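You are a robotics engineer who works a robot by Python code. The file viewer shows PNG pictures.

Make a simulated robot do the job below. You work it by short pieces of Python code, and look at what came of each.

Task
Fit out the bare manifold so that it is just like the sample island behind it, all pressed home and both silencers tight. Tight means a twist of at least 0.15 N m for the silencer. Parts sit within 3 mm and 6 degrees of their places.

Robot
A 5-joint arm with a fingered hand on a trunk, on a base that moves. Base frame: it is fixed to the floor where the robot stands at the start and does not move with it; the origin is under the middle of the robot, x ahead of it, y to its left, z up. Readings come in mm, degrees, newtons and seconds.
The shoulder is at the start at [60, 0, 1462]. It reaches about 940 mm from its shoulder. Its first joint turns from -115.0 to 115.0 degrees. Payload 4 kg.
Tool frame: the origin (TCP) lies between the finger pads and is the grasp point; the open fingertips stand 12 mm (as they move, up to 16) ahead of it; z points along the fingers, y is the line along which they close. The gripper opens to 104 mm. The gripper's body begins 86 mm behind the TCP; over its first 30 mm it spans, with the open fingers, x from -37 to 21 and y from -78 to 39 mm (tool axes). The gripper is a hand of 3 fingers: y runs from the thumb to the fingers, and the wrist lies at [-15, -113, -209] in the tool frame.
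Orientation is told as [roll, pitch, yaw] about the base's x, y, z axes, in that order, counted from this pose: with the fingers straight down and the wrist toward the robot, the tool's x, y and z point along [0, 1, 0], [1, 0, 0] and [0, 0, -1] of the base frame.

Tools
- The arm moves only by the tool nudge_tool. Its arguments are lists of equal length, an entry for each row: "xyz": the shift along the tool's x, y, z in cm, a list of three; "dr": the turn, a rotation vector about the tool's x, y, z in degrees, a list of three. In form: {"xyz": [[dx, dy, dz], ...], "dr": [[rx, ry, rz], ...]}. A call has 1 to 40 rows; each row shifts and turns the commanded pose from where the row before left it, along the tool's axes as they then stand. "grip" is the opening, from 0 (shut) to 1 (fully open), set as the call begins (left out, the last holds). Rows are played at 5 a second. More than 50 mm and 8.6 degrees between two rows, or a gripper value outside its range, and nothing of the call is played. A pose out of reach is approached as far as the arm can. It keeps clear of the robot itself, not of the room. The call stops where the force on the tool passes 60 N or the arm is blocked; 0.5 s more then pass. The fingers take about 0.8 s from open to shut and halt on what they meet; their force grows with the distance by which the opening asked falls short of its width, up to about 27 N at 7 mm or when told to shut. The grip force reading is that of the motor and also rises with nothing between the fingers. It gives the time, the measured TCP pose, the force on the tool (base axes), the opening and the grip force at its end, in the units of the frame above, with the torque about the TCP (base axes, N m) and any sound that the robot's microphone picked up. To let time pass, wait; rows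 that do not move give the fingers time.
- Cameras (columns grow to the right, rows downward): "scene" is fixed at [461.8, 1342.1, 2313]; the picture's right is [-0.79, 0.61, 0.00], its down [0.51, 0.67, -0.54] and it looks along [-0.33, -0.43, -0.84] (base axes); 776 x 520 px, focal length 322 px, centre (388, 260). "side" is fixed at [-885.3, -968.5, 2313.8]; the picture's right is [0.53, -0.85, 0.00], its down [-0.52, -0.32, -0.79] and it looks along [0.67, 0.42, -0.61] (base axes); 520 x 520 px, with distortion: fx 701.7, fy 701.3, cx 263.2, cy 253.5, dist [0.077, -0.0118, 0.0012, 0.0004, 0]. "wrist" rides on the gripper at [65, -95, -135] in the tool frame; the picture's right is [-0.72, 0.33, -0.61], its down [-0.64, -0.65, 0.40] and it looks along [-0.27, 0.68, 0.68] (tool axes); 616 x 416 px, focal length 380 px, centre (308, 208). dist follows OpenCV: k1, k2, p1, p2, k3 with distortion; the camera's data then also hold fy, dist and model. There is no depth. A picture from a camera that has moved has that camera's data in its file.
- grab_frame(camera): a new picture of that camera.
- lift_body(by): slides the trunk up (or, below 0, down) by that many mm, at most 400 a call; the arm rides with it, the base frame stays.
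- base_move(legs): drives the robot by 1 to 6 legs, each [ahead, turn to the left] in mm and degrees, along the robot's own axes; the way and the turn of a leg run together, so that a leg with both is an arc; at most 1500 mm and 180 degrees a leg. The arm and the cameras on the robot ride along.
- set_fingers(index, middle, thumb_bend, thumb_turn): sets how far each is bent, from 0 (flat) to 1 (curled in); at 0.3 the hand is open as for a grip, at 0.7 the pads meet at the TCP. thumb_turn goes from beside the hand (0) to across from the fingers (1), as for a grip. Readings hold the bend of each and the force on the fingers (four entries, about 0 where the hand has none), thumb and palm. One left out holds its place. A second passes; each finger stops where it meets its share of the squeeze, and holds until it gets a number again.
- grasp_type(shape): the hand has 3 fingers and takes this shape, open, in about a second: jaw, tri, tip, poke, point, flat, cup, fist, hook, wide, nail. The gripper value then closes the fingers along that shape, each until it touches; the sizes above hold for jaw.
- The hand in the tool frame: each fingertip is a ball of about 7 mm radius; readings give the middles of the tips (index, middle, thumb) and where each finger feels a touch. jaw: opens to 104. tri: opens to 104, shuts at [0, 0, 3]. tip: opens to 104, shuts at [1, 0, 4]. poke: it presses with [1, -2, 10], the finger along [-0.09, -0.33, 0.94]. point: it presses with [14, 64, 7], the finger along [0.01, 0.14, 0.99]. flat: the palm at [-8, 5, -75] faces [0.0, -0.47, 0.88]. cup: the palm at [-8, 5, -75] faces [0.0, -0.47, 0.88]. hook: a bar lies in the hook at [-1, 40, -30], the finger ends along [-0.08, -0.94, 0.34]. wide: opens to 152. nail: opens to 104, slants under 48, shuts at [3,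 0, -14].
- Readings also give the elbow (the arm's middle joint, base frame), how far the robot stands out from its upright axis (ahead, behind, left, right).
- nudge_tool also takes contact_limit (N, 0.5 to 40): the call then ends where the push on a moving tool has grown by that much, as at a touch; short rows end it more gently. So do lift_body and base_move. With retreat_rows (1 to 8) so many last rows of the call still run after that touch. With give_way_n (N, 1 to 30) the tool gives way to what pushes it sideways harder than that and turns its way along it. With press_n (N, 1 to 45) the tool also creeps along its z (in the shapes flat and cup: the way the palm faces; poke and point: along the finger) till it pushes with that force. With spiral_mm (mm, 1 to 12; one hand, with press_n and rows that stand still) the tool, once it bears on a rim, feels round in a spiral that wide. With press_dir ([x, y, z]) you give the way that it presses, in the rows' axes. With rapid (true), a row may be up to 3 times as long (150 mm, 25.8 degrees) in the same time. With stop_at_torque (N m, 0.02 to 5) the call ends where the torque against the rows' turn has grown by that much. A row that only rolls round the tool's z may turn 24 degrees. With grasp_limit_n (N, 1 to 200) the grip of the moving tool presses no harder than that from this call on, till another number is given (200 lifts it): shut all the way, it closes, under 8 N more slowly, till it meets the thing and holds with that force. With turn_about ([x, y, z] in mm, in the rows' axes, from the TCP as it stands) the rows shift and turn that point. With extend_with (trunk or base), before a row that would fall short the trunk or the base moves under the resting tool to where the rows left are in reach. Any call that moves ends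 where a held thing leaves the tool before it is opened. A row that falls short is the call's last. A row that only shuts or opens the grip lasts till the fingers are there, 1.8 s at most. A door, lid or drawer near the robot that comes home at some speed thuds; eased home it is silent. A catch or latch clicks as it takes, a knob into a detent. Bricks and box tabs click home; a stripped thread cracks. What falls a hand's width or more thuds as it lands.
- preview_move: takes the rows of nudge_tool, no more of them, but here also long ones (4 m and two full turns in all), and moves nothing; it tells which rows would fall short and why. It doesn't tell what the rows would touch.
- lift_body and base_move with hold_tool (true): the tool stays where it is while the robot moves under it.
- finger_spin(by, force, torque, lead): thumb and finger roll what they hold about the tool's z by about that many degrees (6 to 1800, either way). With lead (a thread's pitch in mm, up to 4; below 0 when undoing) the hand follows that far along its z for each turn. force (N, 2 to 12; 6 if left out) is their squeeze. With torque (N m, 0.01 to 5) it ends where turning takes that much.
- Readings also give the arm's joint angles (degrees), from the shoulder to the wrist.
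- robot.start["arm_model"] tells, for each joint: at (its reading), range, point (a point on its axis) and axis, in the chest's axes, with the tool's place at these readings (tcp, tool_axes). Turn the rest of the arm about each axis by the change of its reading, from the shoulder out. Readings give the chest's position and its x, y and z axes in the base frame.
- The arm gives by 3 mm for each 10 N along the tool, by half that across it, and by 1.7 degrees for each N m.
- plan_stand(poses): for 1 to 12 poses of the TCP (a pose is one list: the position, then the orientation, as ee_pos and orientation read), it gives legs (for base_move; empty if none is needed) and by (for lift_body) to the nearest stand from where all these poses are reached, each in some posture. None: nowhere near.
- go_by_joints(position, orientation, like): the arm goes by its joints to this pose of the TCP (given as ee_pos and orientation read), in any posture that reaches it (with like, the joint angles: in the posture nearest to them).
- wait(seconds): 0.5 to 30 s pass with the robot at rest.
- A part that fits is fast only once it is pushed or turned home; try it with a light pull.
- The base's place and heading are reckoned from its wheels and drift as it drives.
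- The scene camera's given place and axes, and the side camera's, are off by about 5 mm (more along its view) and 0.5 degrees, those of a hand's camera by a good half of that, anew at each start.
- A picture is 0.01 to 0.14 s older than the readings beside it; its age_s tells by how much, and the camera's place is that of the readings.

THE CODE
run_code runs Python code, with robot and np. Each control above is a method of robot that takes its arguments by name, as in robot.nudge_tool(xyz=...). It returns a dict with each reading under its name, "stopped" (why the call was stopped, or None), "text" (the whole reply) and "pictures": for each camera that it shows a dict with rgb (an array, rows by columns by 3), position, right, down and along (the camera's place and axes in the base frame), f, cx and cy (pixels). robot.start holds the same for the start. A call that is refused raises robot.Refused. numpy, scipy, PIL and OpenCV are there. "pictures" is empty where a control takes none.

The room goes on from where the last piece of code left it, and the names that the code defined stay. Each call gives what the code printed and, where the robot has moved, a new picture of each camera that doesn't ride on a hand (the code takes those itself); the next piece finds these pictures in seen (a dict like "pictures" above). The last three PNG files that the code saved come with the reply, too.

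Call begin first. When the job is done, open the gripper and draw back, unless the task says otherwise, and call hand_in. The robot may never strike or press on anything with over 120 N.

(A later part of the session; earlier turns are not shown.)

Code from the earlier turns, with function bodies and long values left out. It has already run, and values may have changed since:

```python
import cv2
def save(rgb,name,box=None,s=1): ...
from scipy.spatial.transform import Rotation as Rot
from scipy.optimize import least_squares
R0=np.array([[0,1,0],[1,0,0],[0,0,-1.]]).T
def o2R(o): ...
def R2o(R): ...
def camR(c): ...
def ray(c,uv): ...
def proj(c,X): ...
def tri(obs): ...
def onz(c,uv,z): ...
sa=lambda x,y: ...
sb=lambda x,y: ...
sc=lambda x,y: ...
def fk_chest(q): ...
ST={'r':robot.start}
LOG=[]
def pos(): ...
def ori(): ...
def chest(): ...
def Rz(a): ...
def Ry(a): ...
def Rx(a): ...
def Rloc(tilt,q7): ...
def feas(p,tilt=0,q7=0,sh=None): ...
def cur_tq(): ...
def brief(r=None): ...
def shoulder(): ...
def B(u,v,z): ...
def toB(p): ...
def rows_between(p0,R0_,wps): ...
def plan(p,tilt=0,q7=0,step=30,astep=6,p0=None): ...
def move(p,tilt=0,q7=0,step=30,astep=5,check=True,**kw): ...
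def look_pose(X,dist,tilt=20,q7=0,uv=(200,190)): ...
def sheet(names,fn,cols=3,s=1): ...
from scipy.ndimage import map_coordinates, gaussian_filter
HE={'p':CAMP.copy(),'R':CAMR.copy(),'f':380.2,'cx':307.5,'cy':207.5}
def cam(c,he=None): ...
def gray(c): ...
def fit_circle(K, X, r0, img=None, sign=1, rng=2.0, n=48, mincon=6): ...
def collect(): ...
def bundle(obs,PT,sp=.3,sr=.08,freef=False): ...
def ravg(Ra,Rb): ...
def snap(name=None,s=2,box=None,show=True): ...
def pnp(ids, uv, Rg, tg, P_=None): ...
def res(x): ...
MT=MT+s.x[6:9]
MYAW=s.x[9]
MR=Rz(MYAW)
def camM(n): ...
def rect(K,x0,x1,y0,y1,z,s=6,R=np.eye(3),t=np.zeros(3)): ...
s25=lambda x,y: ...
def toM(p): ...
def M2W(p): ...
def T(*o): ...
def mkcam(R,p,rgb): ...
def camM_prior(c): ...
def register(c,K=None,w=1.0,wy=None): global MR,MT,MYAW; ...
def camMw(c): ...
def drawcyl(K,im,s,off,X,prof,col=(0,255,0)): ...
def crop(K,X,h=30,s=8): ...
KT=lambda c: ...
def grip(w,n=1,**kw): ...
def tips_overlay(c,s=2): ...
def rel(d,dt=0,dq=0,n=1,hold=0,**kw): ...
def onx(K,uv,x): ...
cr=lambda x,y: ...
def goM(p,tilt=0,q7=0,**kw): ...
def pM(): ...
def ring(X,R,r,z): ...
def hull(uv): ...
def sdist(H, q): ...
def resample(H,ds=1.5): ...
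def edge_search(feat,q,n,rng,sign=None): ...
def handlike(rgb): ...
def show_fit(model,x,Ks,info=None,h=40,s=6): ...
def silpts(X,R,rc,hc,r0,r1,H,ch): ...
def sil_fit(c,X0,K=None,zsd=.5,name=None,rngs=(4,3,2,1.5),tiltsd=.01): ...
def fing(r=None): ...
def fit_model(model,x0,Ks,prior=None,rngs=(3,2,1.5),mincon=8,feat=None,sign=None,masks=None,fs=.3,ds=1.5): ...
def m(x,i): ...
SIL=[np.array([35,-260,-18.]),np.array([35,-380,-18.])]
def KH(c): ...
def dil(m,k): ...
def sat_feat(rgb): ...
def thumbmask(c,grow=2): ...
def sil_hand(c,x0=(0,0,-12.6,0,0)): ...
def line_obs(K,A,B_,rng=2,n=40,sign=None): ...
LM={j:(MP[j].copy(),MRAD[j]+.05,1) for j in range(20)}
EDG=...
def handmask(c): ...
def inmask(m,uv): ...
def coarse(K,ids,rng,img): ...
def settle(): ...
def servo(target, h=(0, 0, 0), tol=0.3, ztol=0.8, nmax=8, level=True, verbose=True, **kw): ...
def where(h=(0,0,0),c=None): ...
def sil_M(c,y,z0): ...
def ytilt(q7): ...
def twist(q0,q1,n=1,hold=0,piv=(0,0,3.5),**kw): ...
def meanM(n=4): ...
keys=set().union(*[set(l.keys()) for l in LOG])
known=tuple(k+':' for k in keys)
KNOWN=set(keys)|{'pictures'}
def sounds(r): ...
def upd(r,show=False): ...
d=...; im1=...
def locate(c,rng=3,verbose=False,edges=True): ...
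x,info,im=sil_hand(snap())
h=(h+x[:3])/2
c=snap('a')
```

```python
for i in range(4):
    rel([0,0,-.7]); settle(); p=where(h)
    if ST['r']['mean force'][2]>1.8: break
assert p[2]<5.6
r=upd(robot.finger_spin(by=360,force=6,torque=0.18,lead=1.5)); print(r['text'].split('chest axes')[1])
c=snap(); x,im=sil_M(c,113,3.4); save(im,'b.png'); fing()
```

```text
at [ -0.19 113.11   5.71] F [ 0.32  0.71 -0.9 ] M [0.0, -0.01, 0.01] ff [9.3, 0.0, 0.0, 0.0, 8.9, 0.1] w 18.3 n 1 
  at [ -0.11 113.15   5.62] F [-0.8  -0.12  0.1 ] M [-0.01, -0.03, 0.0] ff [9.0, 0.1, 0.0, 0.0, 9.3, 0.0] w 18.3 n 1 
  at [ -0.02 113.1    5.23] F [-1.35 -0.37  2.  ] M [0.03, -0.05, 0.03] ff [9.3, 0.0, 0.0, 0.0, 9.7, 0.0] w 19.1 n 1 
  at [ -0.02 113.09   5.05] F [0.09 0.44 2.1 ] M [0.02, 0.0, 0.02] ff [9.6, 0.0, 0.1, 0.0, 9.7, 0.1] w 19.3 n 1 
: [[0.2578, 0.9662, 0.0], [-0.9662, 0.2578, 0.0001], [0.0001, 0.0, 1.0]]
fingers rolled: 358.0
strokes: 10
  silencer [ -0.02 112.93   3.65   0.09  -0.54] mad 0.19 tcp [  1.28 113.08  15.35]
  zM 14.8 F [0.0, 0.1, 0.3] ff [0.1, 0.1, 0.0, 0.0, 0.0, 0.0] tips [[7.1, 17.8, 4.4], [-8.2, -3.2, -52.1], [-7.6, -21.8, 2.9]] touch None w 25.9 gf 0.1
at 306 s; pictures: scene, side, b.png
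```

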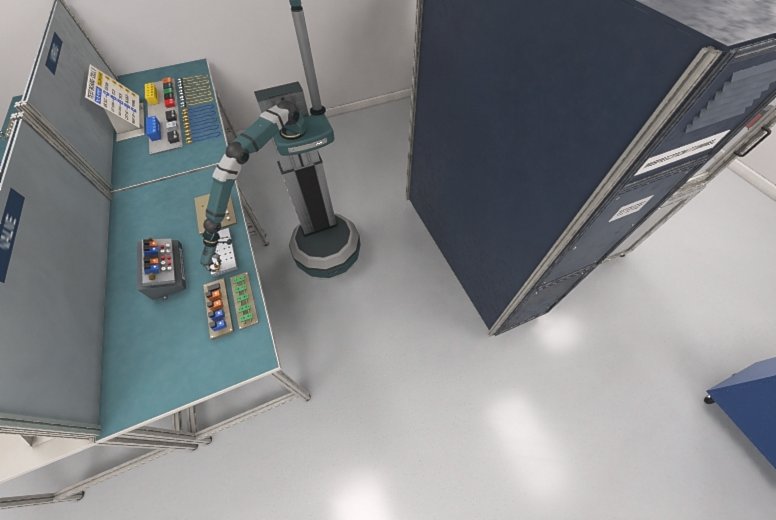

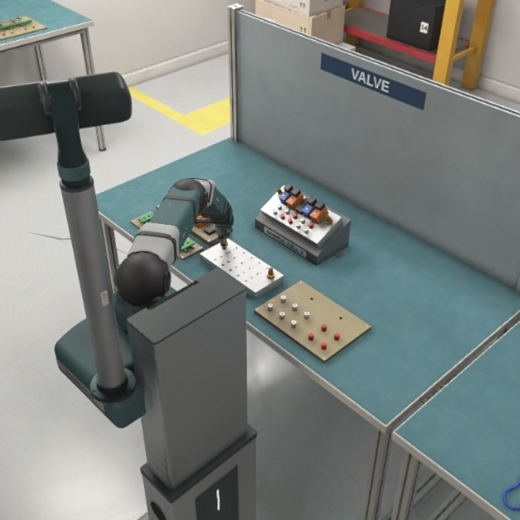

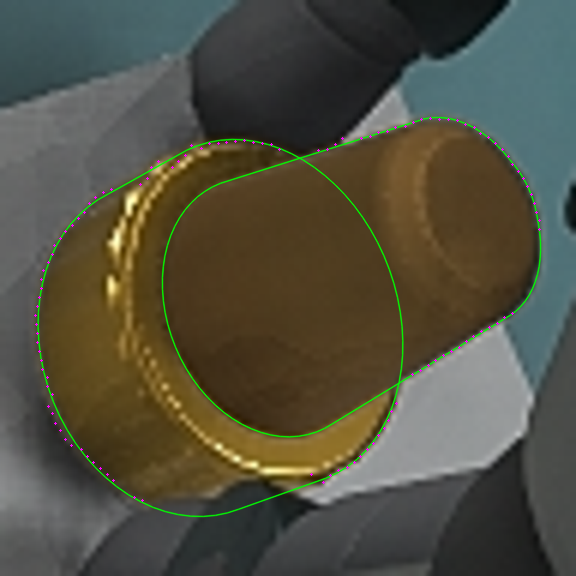

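```python
rel([-1.2,0,0],hold=1)
r=upd(robot.finger_spin(by=630,force=6,torque=0.18,lead=0.6)); print(r['text'].split('chest axes')[1])
c=snap(); x,im=sil_M(c,113,0.3); fing()
r=upd(robot.finger_spin(by=120,force=10,torque=0.18,lead=0.1)); print(r['text'].split('chest axes')[1])
c=snap(); x,im=sil_M(c,113,0); save(im,'b.png'); fing()
```

```text
: [[0.2578, 0.9662, 0.0], [-0.9662, 0.2578, 0.0001], [0.0001, 0.0, 1.0]]
fingers rolled: 628.0
strokes: 16
  silencer [ -0.16 112.9    0.4    0.02  -0.04] mad 0.20 tcp [ -0.12 112.92  14.41]
  zM 13.8 F [0.9, -0.4, -0.3] ff [0.0, 0.1, 0.1, 0.0, 0.1, 0.0] tips [[3.6, 21.2, 3.6], [-9.3, -3.6, -49.8], [-4.9, -22.3, 2.6]] touch None w 29.4 gf 0.1
: [[0.2578, 0.9662, 0.0003], [-0.9662, 0.2578, -0.0003], [-0.0004, -0.0002, 1.0]]
fingers rolled: 82.0
strokes: 3
stopped: the wrist has no room to roll
  silencer [ -0.03 112.99  -0.36  -0.2    0.23] mad 0.19 tcp [ -0.04 113.17  11.89]
  zM 12.0 F [-1.5, -0.5, 4.5] ff [7.0, 0.0, 0.0, 0.0, 10.2, 0.0] tips [[1.4, 15.8, 3.4], [-9.3, -1.7, -59.4], [0.5, -17.9, 1.9]] touch [[1.1, 11.6, 3.7], None, [0.8, -14.8, 5.2]] w 25.9 gf 10.5
at 355 s; pictures: scene, side, b.png
```

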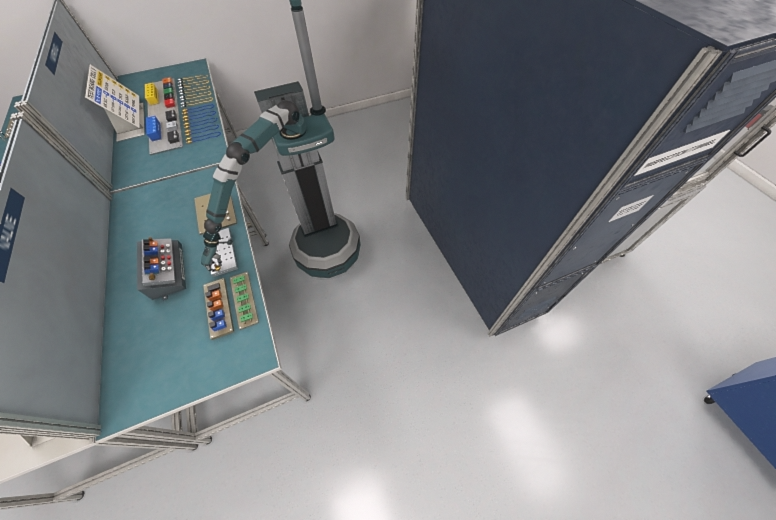

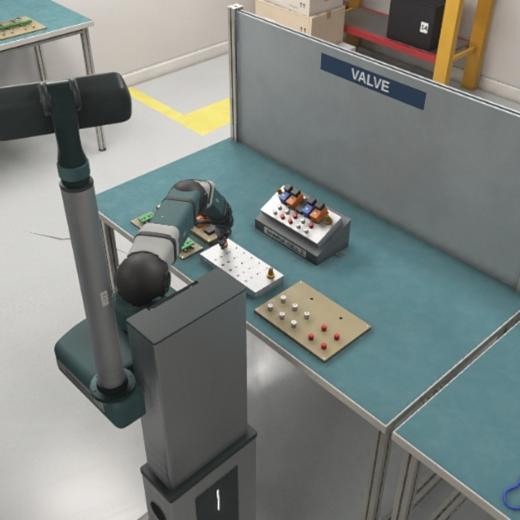

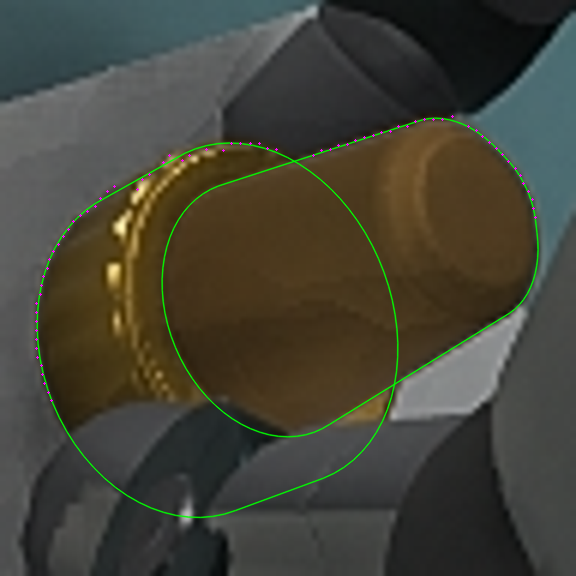

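```python
rel([0,0,1],hold=1); grip(38,3); rel([0,0,2],hold=1); fing()
twist(0,-10,n=3,hold=1); brief()
c,K=servo([0,113,10.4],(0,0,-3.5),tol=.4,ztol=.5,level=False)
print('zero',meanM())
grip(0,3,grasp_limit_n=200); fing(); print(meanM())
qq=-10
for i in range(10):
    r=twist(qq,qq+2); qq+=2; M_,F_=meanM(3); print(qq,'M',M_,'F',F_,ST['r']['finger forces'])
    if M_[2]>.21 or np.linalg.norm(F_)>15: break
print(meanM(6))
```

```text
zM 14.8 F [0.2, 0.2, -0.3] ff [0.0, 0.0, 0.0, 0.1, 0.0, 0.1] tips [[0.5, 26.5, 3.4], [-9.0, -3.4, -47.5], [-0.1, -26.0, 2.7]] touch None w 40.1 gf 0.0
t 358.3 p [651.5, 122.7, 904.0] o [-6.0, 0.2, 28.0] F [0.9, -0.4, -0.6] M [0.0, 0.01, 0.03] w 40.1 gf 0.1 stop None q [54.8, 85.2, 0.0, 48.8, 0.0, 8.8, -9.9] base [-50.4, -198.6, 75.0]
  servo 0 err [-0.73 -0.42 -0.5 ] ori [-5.99  0.23 43.52] n 0 2 sd [0.18 0.21 0.8 ]
  servo 1 err [-0.36  0.   -0.28] ori [-5.92  0.31 43.55] n 0 2 sd [0.18 0.21 0.8 ]
zero (array([0.02, 0.01, 0.  ]), array([ 0.21, -0.11, -0.03]))
  zM 13.8 F [-0.5, 0.7, 1.3] ff [24.0, 0.0, 0.1, 0.0, 24.9, 0.0] tips [[0.4, 15.4, 3.1], [-7.7, -4.5, -56.9], [0.5, -17.3, 2.4]] touch [[0.2, 12.6, 3.7], None, [-0.4, -13.2, 2.4]] w 20.0 gf 16.0
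(array([-0.01, -0.01, -0.01]), array([-0.07, -0.03,  0.9 ]))
-8 M [0.01 0.   0.01] F [ 0.27 -0.39  0.45] [11.1, 0.0, 0.1, 0.1, 10.8, 0.0]
-6 M [-0.03 -0.01  0.03] F [ 0.46 -0.95  0.35] [12.4, 0.1, 0.1, 0.0, 11.9, 0.0]
-4 M [0.01 0.01 0.11] F [-0.8   1.9   0.53] [24.3, 0.0, 0.0, 0.1, 24.0, 0.1]
-2 M [-0.    0.01  0.16] F [0.71 1.09 0.72] [25.1, 0.0, 0.1, 0.0, 24.1, 0.1]
0 M [0.   0.   0.14] F [0.8  0.53 0.37] [25.3, 0.0, 0.1, 0.1, 24.2, 0.0]
2 M [-0.02 -0.    0.15] F [1.07 2.01 0.49] [24.3, 0.0, 0.0, 0.1, 23.3, 0.1]
4 M [-0.01 -0.05  0.19] F [ 0.6  -0.44  0.3 ] [25.1, 0.1, 0.0, 0.1, 24.8, 0.1]
6 M [-0.01 -0.04  0.23] F [ 1.43 -2.12  0.13] [25.7, 0.1, 0.0, 0.1, 24.9, 0.0]
(array([-0.  , -0.05,  0.27]), array([ 1.76, -2.66,  0.01]))
at 385 s; pictures: scene, side
```

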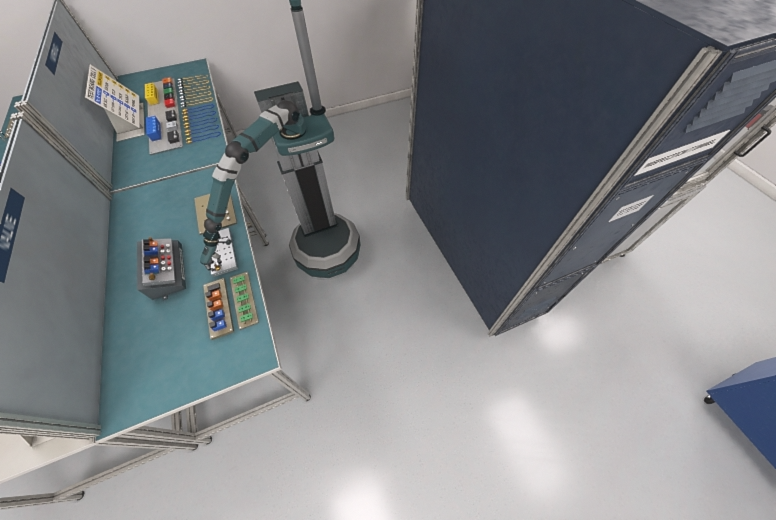

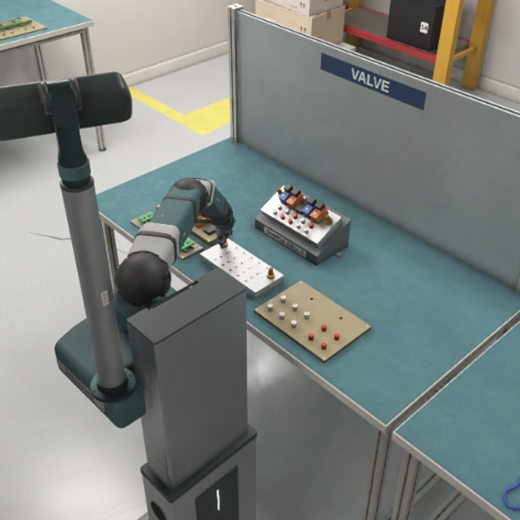

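```python
grip(44,3); fing(); rel([0,0,70],n=4,contact_limit=5); del LM[20]
goM([-50,60,130])
def base_to(y):
    d=y-toM(shoulder())[1]
    if abs(d)<3: return
    r=upd(robot.base_move(legs=[[float(d),0]]))
    if r['stopped']: print('BASE STOPPED',r['stopped'])
    print('base: shoulder',toM(shoulder()),'heading',np.degrees(np.arctan2(*(MR.T@chest()[1][:,0])[1::-1])).round(2))
def swing_safe(z=130,x=-60):
    # hand above the bench, arm square to it
    p=pM()
    if p[2]<z-5: rel([0,0,z-p[2]])
    goM([x,toM(shoulder())[1]+15,z])
swing_safe(); base_to(59)
upd(robot.grasp_type(shape='jaw'))
goM([-60,20,110]); settle(); c=snap(); K=locate(c,rng=14,verbose=True); register(c,K)
GK=[]
for i,(p,t,q) in enumerate([([-60,90,130],25,0),([-130,90,90],-10,0),([-40,130,150],35,-30),([-110,110,110],5,30)]):
    goM(p,t,q); settle(); c=snap('g%d'%i,show=False); GK.append(locate(c,verbose=True))
sheet(['g%d'%i for i in range(4)],'a.png',2,1.4)
```

```text
zM 13.7 F [0.2, -0.7, 0.4] ff [0.0, 0.0, 0.0, 0.1, 0.0, 0.0] tips [[-0.2, 29.7, 3.4], [-8.9, -4.0, -46.6], [-0.4, -30.1, 3.0]] touch None w 45.0 gf 0.0
base: shoulder [-591.89   60.82  453.47] heading 90.33
loc n 16 3 rms 0.038 tcpM [-60.89  16.34 110.62] sd [0.08 0.08 0.09] ori [ 0.    0.05 -6.01] vs read [1.68 2.91 1.13]
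reg [622.42  15.97 890.61] -15.61
loc n 8 4 rms 0.049 tcpM [-60.55  90.17 129.38] sd [0.2  0.12 0.19] ori [-0.06 24.56  2.08] vs read [ 0.53  1.17 -0.92]
loc n 5 4 rms 0.032 tcpM [-130.46   88.98   90.31] sd [0.19 0.09 0.21] ori [-0.1  -9.6   2.01] vs read [ 0.3   0.98 -0.3 ]
loc n 7 3 rms 0.039 tcpM [-40.33 128.5  151.83] sd [0.26 0.23 0.23] ori [-1.23 35.22 37.43] vs read [-0.19  1.13 -0.91]
loc n 5 3 rms 0.037 tcpM [-109.37  108.8   110.55] sd [0.15 0.21 0.3 ] ori [ 15.37   8.47 -21.17] vs read [-0.53  1.39 -0.19]
at 414 s; pictures: scene, side, a.png
```

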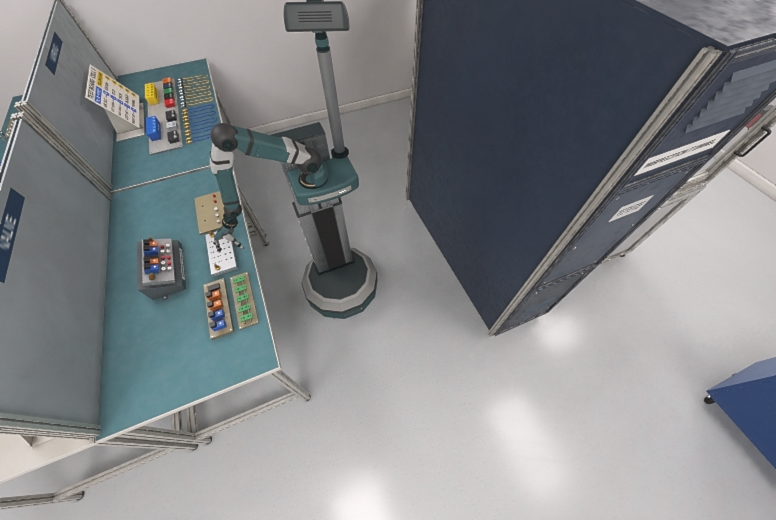

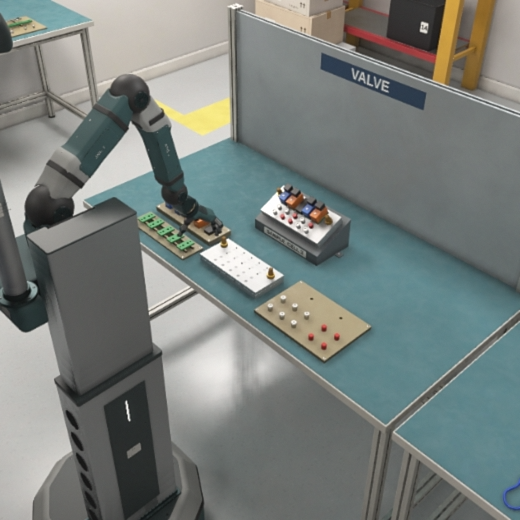

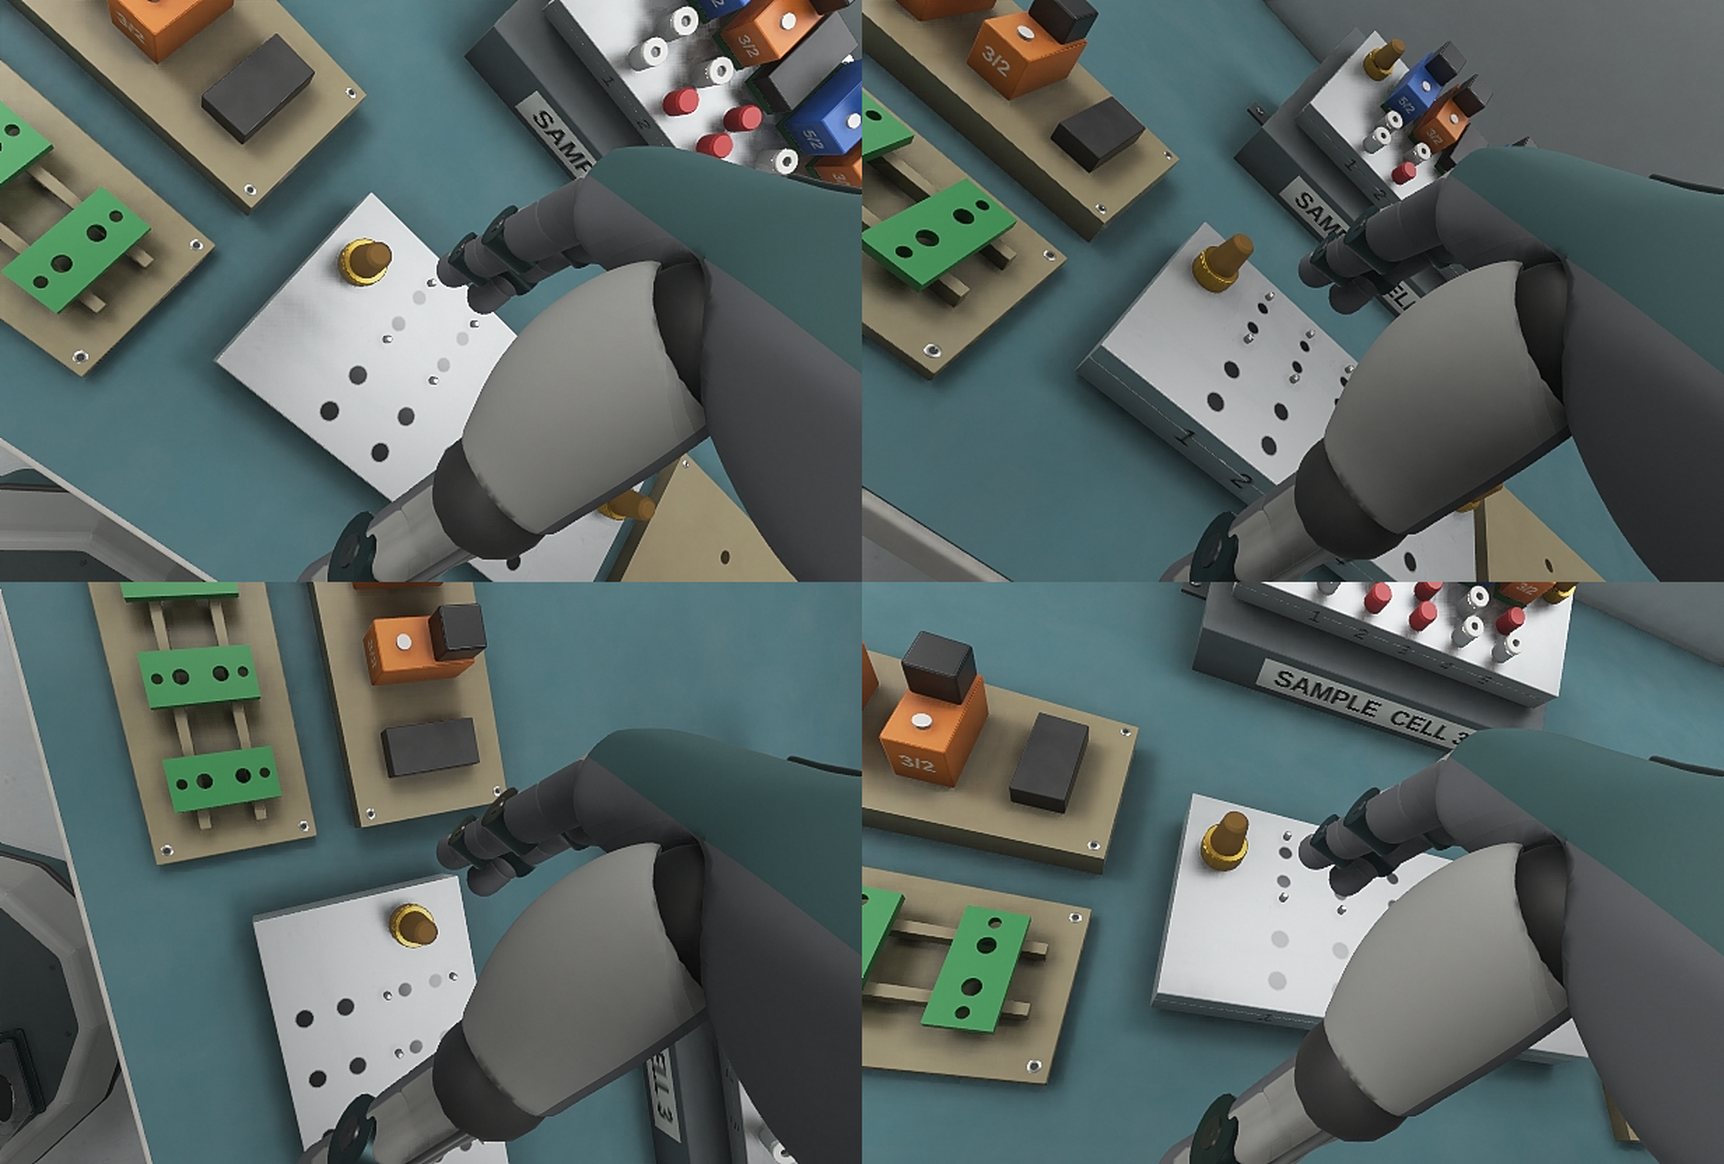

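```python
def box(X,R,x0,x1,w,z0,z1): return X+np.array([[x,y,z] for x in(x0,x1) for y in(-w/2,w/2) for z in(z0,z1)])@R.T
def green(rgb):
    f=rgb.astype(float); return f[...,1]-(f[...,0]+f[...,2])/2
for xo,r0 in((-21.5,2.8),(-10,4),(10,4),(21.5,2.8)):
    o=[];rr=[]
    for K in GK:
        f=fit_circle(K,[-86.2+xo,216,-3],r0,green(K['rgb']),rng=2.2,mincon=4)
        if f: o.append((K,proj(K,f[0])[0])); rr.append((round(f[1],2),round(f[2],2)))
    print(xo,tri(o),rr)
def m(x,i): return [[box(x[:3],Rz(x[3]),-x[4]/2,x[4]/2,x[5],-x[6],0)]]
x,info=fit_model(m,[-86.2,216,-3,0,54,27,3.5],GK,rngs=(4,3,2,1.5)); print('gasket',x,info['mad'],info['sd']); o1=show_fit(m,x,GK,info,h=60,s=4)
def m(x,i): return [[box(x[:3],Rz(x[3]),-x[4]/2,x[4]/2,x[5],0,x[6])]]
x,info=fit_model(m,[33,216,-6,0,54,27,12],GK,rngs=(5,3,2,1.5)); print('plate',x,info['mad'],info['sd']); o2=show_fit(m,x,GK,info,h=60,s=4)
def m(x,i): return [[box(x[:3],Rz(x[3]),-x[4]/2,x[4]/2,x[5],0,x[6]),box(x[:3],Rz(x[3]),x[7],x[8],x[9],x[6],x[10])]]
x,info=fit_model(m,[33,270,-6,0,54,27,28,2,25,23,48],GK[1:],rngs=(5,3,2,1.5)); print('valve',x,info['mad'],info['sd']); o3=show_fit(m,x,GK[1:],info,h=60,s=4)
save(np.vstack([np.hstack(o1),np.hstack(o2),np.hstack(o3+[o3[0]*0])]),'a.png')
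```

```text
-21.5 (array([-106.52,  214.82,   -6.13]), [0.0, 0.1, 0.1, 0.0]) [(np.float64(2.61), 0.04), (np.float64(2.63), 0.05), (np.float64(2.56), 0.06), (np.float64(2.61), 0.05)]
-10 (array([-95.05, 214.79,  -6.1 ]), [0.1, 0.1, 0.1, 0.0]) [(np.float64(3.9), 0.06), (np.float64(3.9), 0.05), (np.float64(3.89), 0.07), (np.float64(3.9), 0.07)]
10 (array([-75.09, 214.82,  -6.06]), [0.0, 0.2, 0.1, 0.1]) [(np.float64(3.87), 0.05), (np.float64(3.89), 0.06), (np.float64(3.81), 0.07), (np.float64(3.91), 0.06)]
21.5 (array([-63.59, 214.81,  -6.14]), [0.1, 0.2, 0.1, 0.1]) [(np.float64(2.58), 0.04), (np.float64(2.56), 0.09), (np.float64(2.49), 0.08), (np.float64(2.59), 0.09)]
gasket [-85.05 214.84  -6.21  -0.    55.95  28.08  -0.  ] 0.10784753149384851 [0.03 0.02 0.14 0.06 0.07 0.05 0.22]
plate [ 35.05 214.9   -9.74   0.15  55.57  27.54  12.96] 0.17179646002583082 [0.08 0.04 0.15 0.1  0.15 0.07 0.21]
valve [ 34.79 269.95  -9.67   0.06  54.77  27.35  28.67   3.22  26.53  22.92  48.87] 0.18571379483307837 [0.13 0.07 0.15 0.12 0.19 0.1  0.2  0.21 0.15 0.13 0.19]
at 414 s; pictures: a.png
```

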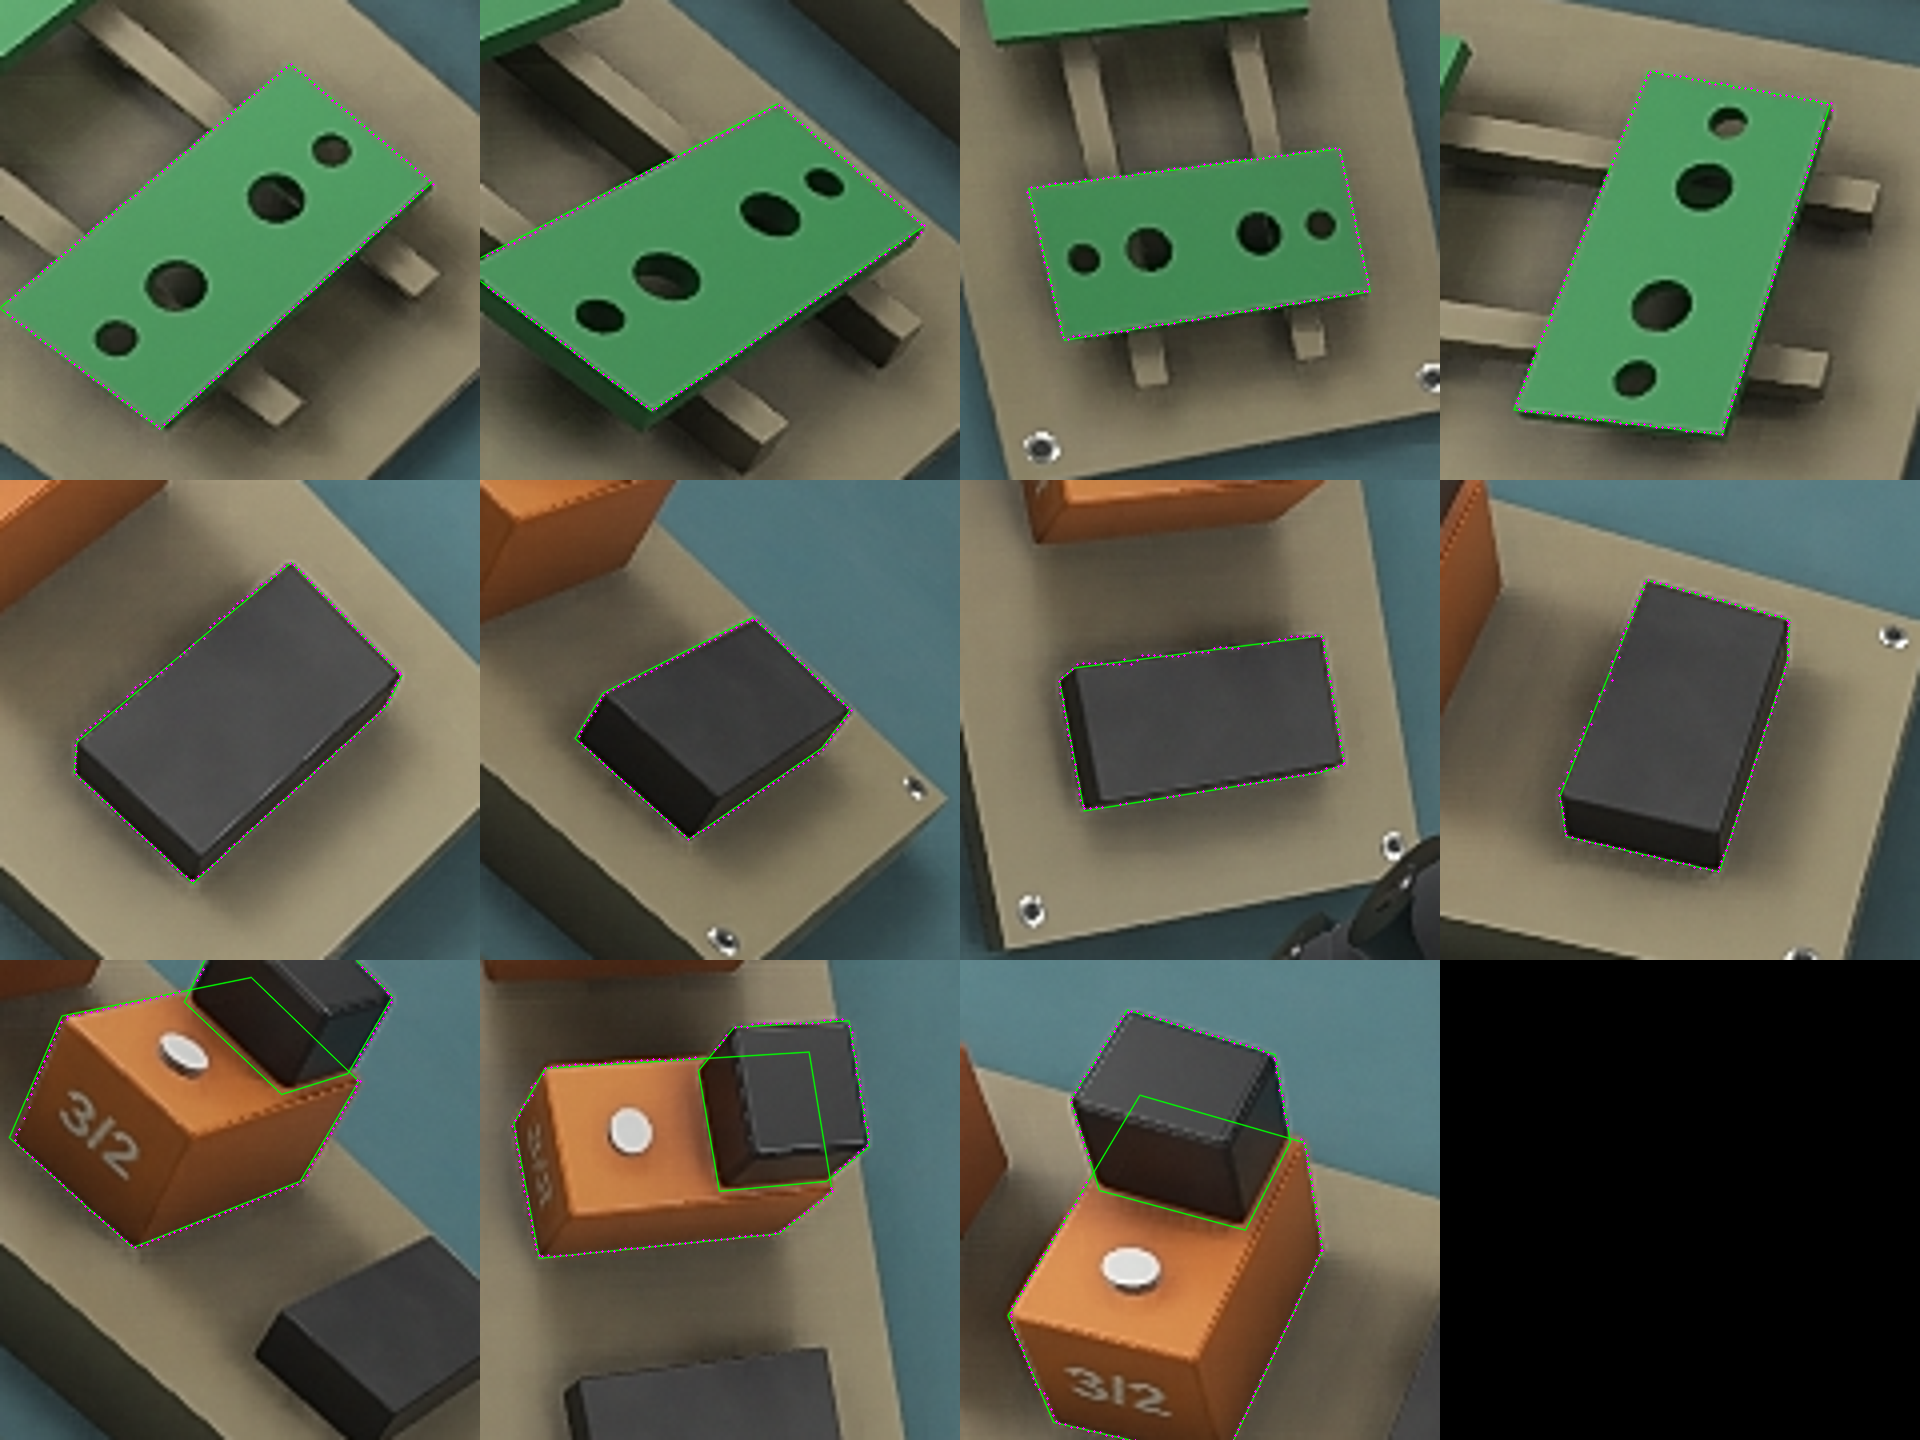

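```python
def zplane(K,P0,d,s0,s1,z0,z1,sc_=14):
    ss=np.arange(s0,s1,1/sc_); zs=np.arange(z1,z0,-1/sc_); Zz,Ss=np.meshgrid(zs,ss,indexing='ij')
    P_=np.array(P0,float)+Ss[...,None]*np.array(d,float)+Zz[...,None]*np.array([0,0,1.])
    uv=proj(K,P_.reshape(-1,3)).reshape(*Zz.shape,2).astype(np.float32); im=cv2.remap(K['rgb'],uv[...,0],uv[...,1],cv2.INTER_CUBIC)
    im=np.ascontiguousarray((255*(im/255.)**.7).astype(np.uint8))
    for z in range(int(np.ceil(z0)),int(z1)+1):
        y=int((z1-z)*sc_); cv2.line(im,(0,y),(25 if z%5==0 else 10,y),(255,0,255),1)
        if z%5==0: cv2.putText(im,str(z),(28,y+4),0,.45,(255,0,255),1)
    return im
a=zplane(GK[1],[-113,215,0],[0,-1,0],-20,20,-22,0)
K=camM('cal3'); d=np.array([21.5,74,0])-K['position']; d=np.array([d[1],-d[0],0]); d/=np.linalg.norm(d)
b=zplane(K,[21.5,74,0],d,-10,10,-7,15)
K=camM('cal3'); d=np.array([21.5,0,0])-K['position']; d=np.array([d[1],-d[0],0]); d/=np.linalg.norm(d)
b2=zplane(K,[21.5,0,0],d,-10,10,-7,15)
save(np.hstack([a,b,b2]),'a.png',None,1.5)
s14=lambda x,y:(x%862.4/1.4-.5,y%582.4/1.4-.5)
print('gtray screw',tri([(GK[0],s14(196,244)),(GK[1],s14(1049,255)),(GK[2],s14(304,826)),(GK[3],s14(1076,917))]))
print('gtray corner',tri([(GK[0],s14(215,246)),(GK[1],s14(1067,256)),(GK[2],s14(315,835)),(GK[3],s14(1091,909))]))
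print('vtray corner',tri([(GK[0],s14(367,95)),(GK[1],s14(1180,157)),(GK[3],s14(1138,726))]))
o=[(K,proj(K,f[0])[0],f[1]) for K in GK[1:] for f in [fit_circle(K,[20,270,21],4.5,K['rgb'][...,2].astype(float),sign=-1,rng=2.5)] if f]; print('button',tri([a[:2] for a in o]),[a[2] for a in o])
```

```text
gtray screw (array([-46.57, 182.55, -22.4 ]), [0.2, 0.2, 0.3, 0.5])
gtray corner (array([-41.35, 175.84, -20.24]), [0.7, 0.4, 0.5, 0.4])
vtray corner (array([ 83.96, 175.69,  -8.32]), [0.7, 0.2, 0.6])
button (array([ 21.04, 269.91,  22.25]), [0.3, 0.2, 0.0]) [np.float64(4.190680446336303), np.float64(4.104325058483322), np.float64(4.103000869093476)]
at 414 s; pictures: a.png
```

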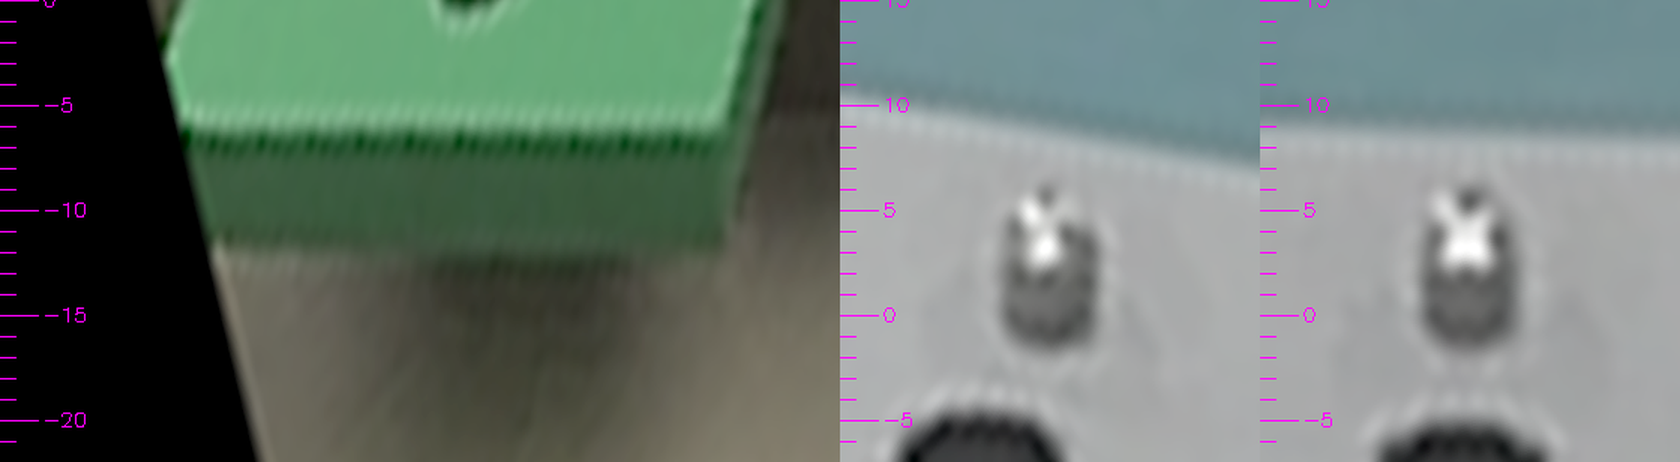

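```python
GH=[(-21.5,2.58),(-10,3.89),(10,3.89),(21.5,2.58)]
def poseR(x): return Rz(x[3])@Rot.from_rotvec(np.radians([x[4],x[5],0])).as_matrix()
def gasket_fit(K,x0,mask=None,zsd=.5,tsd=.1,search=0):
    # x: centre of top face, yaw, roll, pitch
    x=np.array(list(x0)+[0]*(6-len(x0)),float); x00=x.copy(); img=green(K['rgb']); G=K['rgb'][...,1].astype(float)
    if search:
        th=np.linspace(0,2*np.pi,10,endpoint=False); rg=np.c_[np.cos(th),np.sin(th),0*th]; best=None
        Pi=np.vstack([[a,0,0]+rg*r*.5 for a,r in GH])@poseR(x).T+x[:3]; Po=np.vstack([[a,0,0]+rg*(r+1.5) for a,r in GH])@poseR(x).T+x[:3]
        for dx in np.arange(-search,search+.1,1):
            for dy in np.arange(-search,search+.1,1):
                a,b=[map_coordinates(img,proj(K,P_+[dx,dy,0]).T[::-1],order=1,mode='nearest').mean() for P_ in(Po,Pi)]
                if best is None or a-b>best[0]: best=(a-b,dx,dy)
        x[:2]+=best[1:]
    for rng in (3,2,1.5):
        R=poseR(x); P3=[];uv=[]
        for a,r in GH:
            X=x[:3]+R@[a,0,0]
            if mask is not None and inmask(mask,proj(K,X))[0]: continue
            f=fit_circle(K,X,r,G,rng=1.8 if rng==3 else 1.2,mincon=8)
            if f and f[2]<.2 and abs(f[1]-r)<.3: P3.append([a,0,0]); uv.append(proj(K,f[0])[0])
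        P3=np.array(P3).reshape(-1,3); uv=np.array(uv).reshape(-1,2)
        C=np.array([[-28,-14,0],[28,-14,0],[28,14,0],[-28,14,0.]]); H=proj(K,C@R.T+x[:3]); q=resample(H,2); n=sdist(H,q)[1]
        e,con,ok=edge_search(img,q,n,rng+1,sign=-1); ok&=con>4
        if mask is not None: ok&=~inmask(mask,q)
        e=e[ok]; k=rng
        rob=lambda r:np.sign(r)*np.sqrt(np.log1p((r/k)**2))*k
        def res(x):
            R=poseR(x); out=[rob(((proj(K,P3@R.T+x[:3])-uv)/.1).ravel())] if len(P3) else []
            out.append(rob(sdist(proj(K,C@R.T+x[:3]),e)[0]/.4)*.25)
            return np.concatenate(out+[[(x[2]-x00[2])/zsd],x[4:]/tsd])
        s=least_squares(res,x,x_scale=1.0,diff_step=None); x=s.x
    info={'n':len(P3),'ne':len(e),'rms':float((proj(K,P3@poseR(x).T+x[:3])-uv).std()) if len(P3) else None,'sd':np.sqrt(np.diag(np.linalg.pinv(s.jac.T@s.jac)))}
    im,off=crop(K,x[:3],70,4); R=poseR(x)
    for P_ in [C@R.T+x[:3]]+[ring(x[:3]+R@[a,0,0],R,r,0) for a,r in GH]:
        cv2.polylines(im,[np.round(((proj(K,P_)+.5-off)*4-.5)*16).astype(np.int32)],True,(255,0,255),1,cv2.LINE_AA,4)
    return x,info,im
def yawM(R): return R2o(MR.T@R)[2]
GY=[215,270,325,382,432]
swing_safe(110); base_to(201.5); grip(74)
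goM([-85,216.5,45]); settle(); c=snap('a'); x,info,im=gasket_fit(camM_prior(c),[-85,215,-6.1],handmask(c),search=10); print(x,info,'tcp',toM(c['p']),yawM(c['R'])); save(im,'b.png')
```

```text
base: shoulder [-597.12  205.54  452.03] heading 90.41
[-85.61 216.25  -6.86  -0.05   0.     0.05] {'n': 3, 'ne': 102, 'rms': 0.08791978332150087, 'sd': array([0.16, 0.14, 0.37, 0.16, 0.1 , 0.1 ])} tcp [-84.65 216.55  44.46] -0.25946837984334187
at 422 s; pictures: scene, side, a.png, b.png
```

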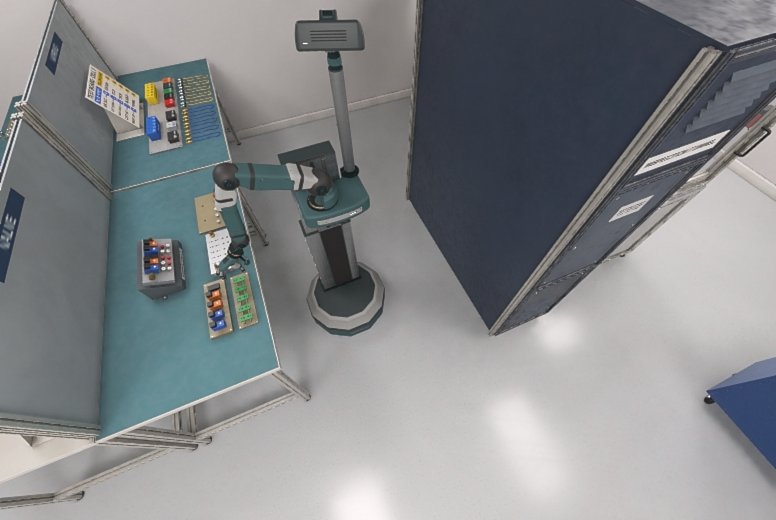

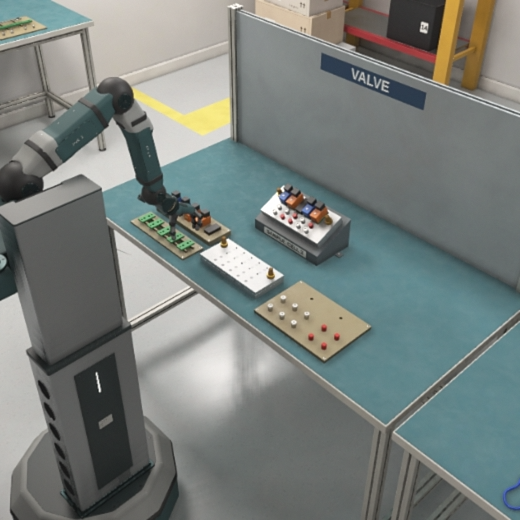

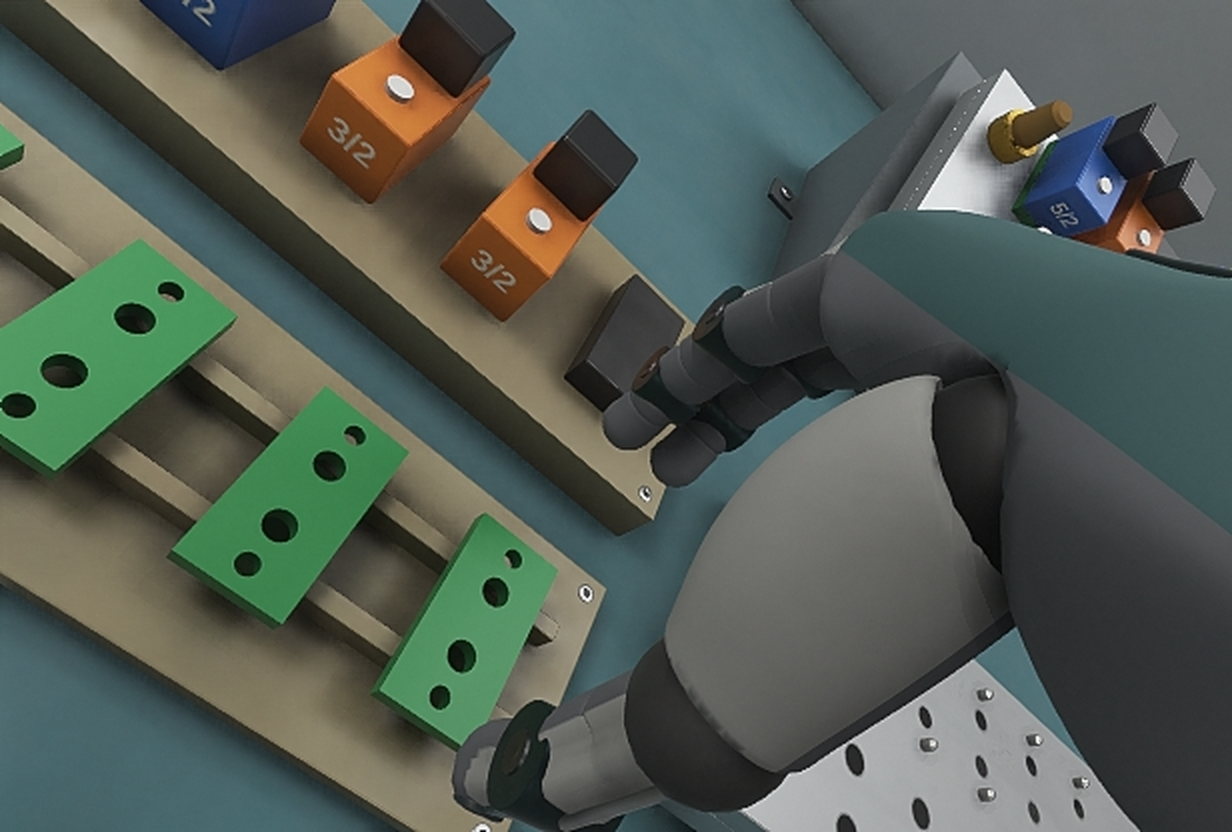

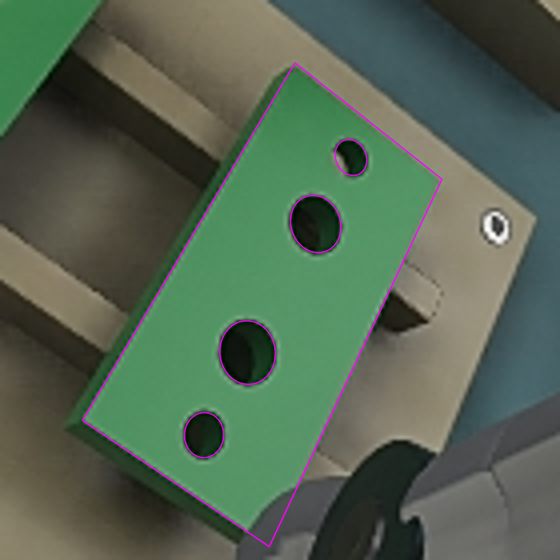

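```python
MT[2]=889.8
def register(c,K=None,w=1.0,wy=.5):
    global MT,MR,MYAW
    K=K or locate(c,rng=12,verbose=True)
    dy=np.degrees(Rot.from_matrix(c['R']@K['Rt'].T).as_rotvec())[2]
    MYAW=MYAW+wy*(dy-MYAW); MR=Rz(MYAW)
    MT=MT+np.array([w,w,.2])*((c['p']-MR@K['pt'])-MT)
    print('reg',MT,round(MYAW,2)); return K
def Rh(c): return MR.T@c['R']@R0.T
def gasket_align(X,want,tol=.6,nmax=4,search=3):
    for i in range(nmax):
        c=snap(); x,info,im=gasket_fit(camM_prior(c),X,handmask(c),search=search); X=np.r_[x[:2],X[2]]
        d=x[:3]-(toM(c['p'])+Rh(c)@np.array(want)); print('  align',d,'dyaw %.2f'%(x[3]-yawM(c['R'])),info['n'],info['ne'],'z',x[2].round(2))
        if np.linalg.norm(d)<tol or i==nmax-1: break
        rel(d,n=max(1,int(np.linalg.norm(d)/6)),hold=1,contact_limit=2.5)
    return X,im
X=np.r_[x[:2],-6.1]
X,im=gasket_align(X,[0,-1.5,-22],tol=1.2,nmax=2)
X,im=gasket_align(X,[0,-1.5,-4]); fing()
grip(0,3,grasp_limit_n=8); fing()
def gasket_hand(c=None,x0=(0,-1.5,-4),search=2):
    c=c or snap(); x,info,im=gasket_fit(KH(c),x0,thumbmask(c),zsd=.7,tsd=2,search=search); print('  in hand',x,info['n'],info['ne'],info['sd']); return x,im
x0,im0=gasket_hand()
rel([0,0,15],n=5,contact_limit=5); rel([0,0,40],hold=1); fing()
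gx,im1=gasket_hand(); snap('a'); save(np.hstack([im,im0,im1]),'b.png')
```

```text
align [ -0.82   1.04 -29.83] dyaw 0.16 3 101 z -6.55
  align [-0.83 -0.68  0.66] dyaw 0.03 4 119 z -6.61
  align [ -0.76  -0.65 -17.33] dyaw 0.03 4 123 z -6.61
  align [ 0.51 -0.41 -0.24] dyaw 0.05 4 145 z -6.53
  align [-0.27 -0.16 -0.34] dyaw 0.09 4 144 z -6.9
  zM -3.1 F [-0.1, -0.3, -0.7] ff [0.0, 0.1, 0.0, 0.0, 0.0, 0.0] tips [[5.8, 43.7, 2.8], [-10.8, 44.2, 3.8], [-0.2, -45.6, 2.5]] touch None w 73.2 gf 0.0
  zM -2.9 F [-0.5, 0.5, 0.9] ff [4.4, 3.1, 0.0, 0.0, 7.2, 0.0] tips [[5.8, 32.5, 4.0], [-11.5, 33.4, 4.1], [-0.2, -34.2, 2.6]] touch [[5.9, 27.1, 4.6], [-10.4, 27.8, 4.0], [0.6, -28.1, 3.6]] w 51.1 gf 8.3
  in hand [-0.16 -1.16 -4.22 -0.24  0.03  0.12] 4 111 [0.39 0.28 0.58 0.2  0.8  0.38]
  zM 52.7 F [0.4, 0.1, -0.2] ff [4.0, 2.8, 0.0, 0.0, 7.3, 0.0] tips [[6.1, 28.8, 4.1], [-11.1, 28.8, 4.8], [-0.4, -29.1, 2.4]] touch [[6.1, 23.8, 5.1], [-10.7, 23.9, 4.3], [-4.9, -31.3, 11.0]] w 43.1 gf 7.5
  in hand [-5.32  0.81 -3.68 -2.99 -1.45 -2.29] 2 91 [0.51 0.3  0.66 0.37 1.16 0.67]
at 430 s; pictures: scene, side, a.png, b.png
```

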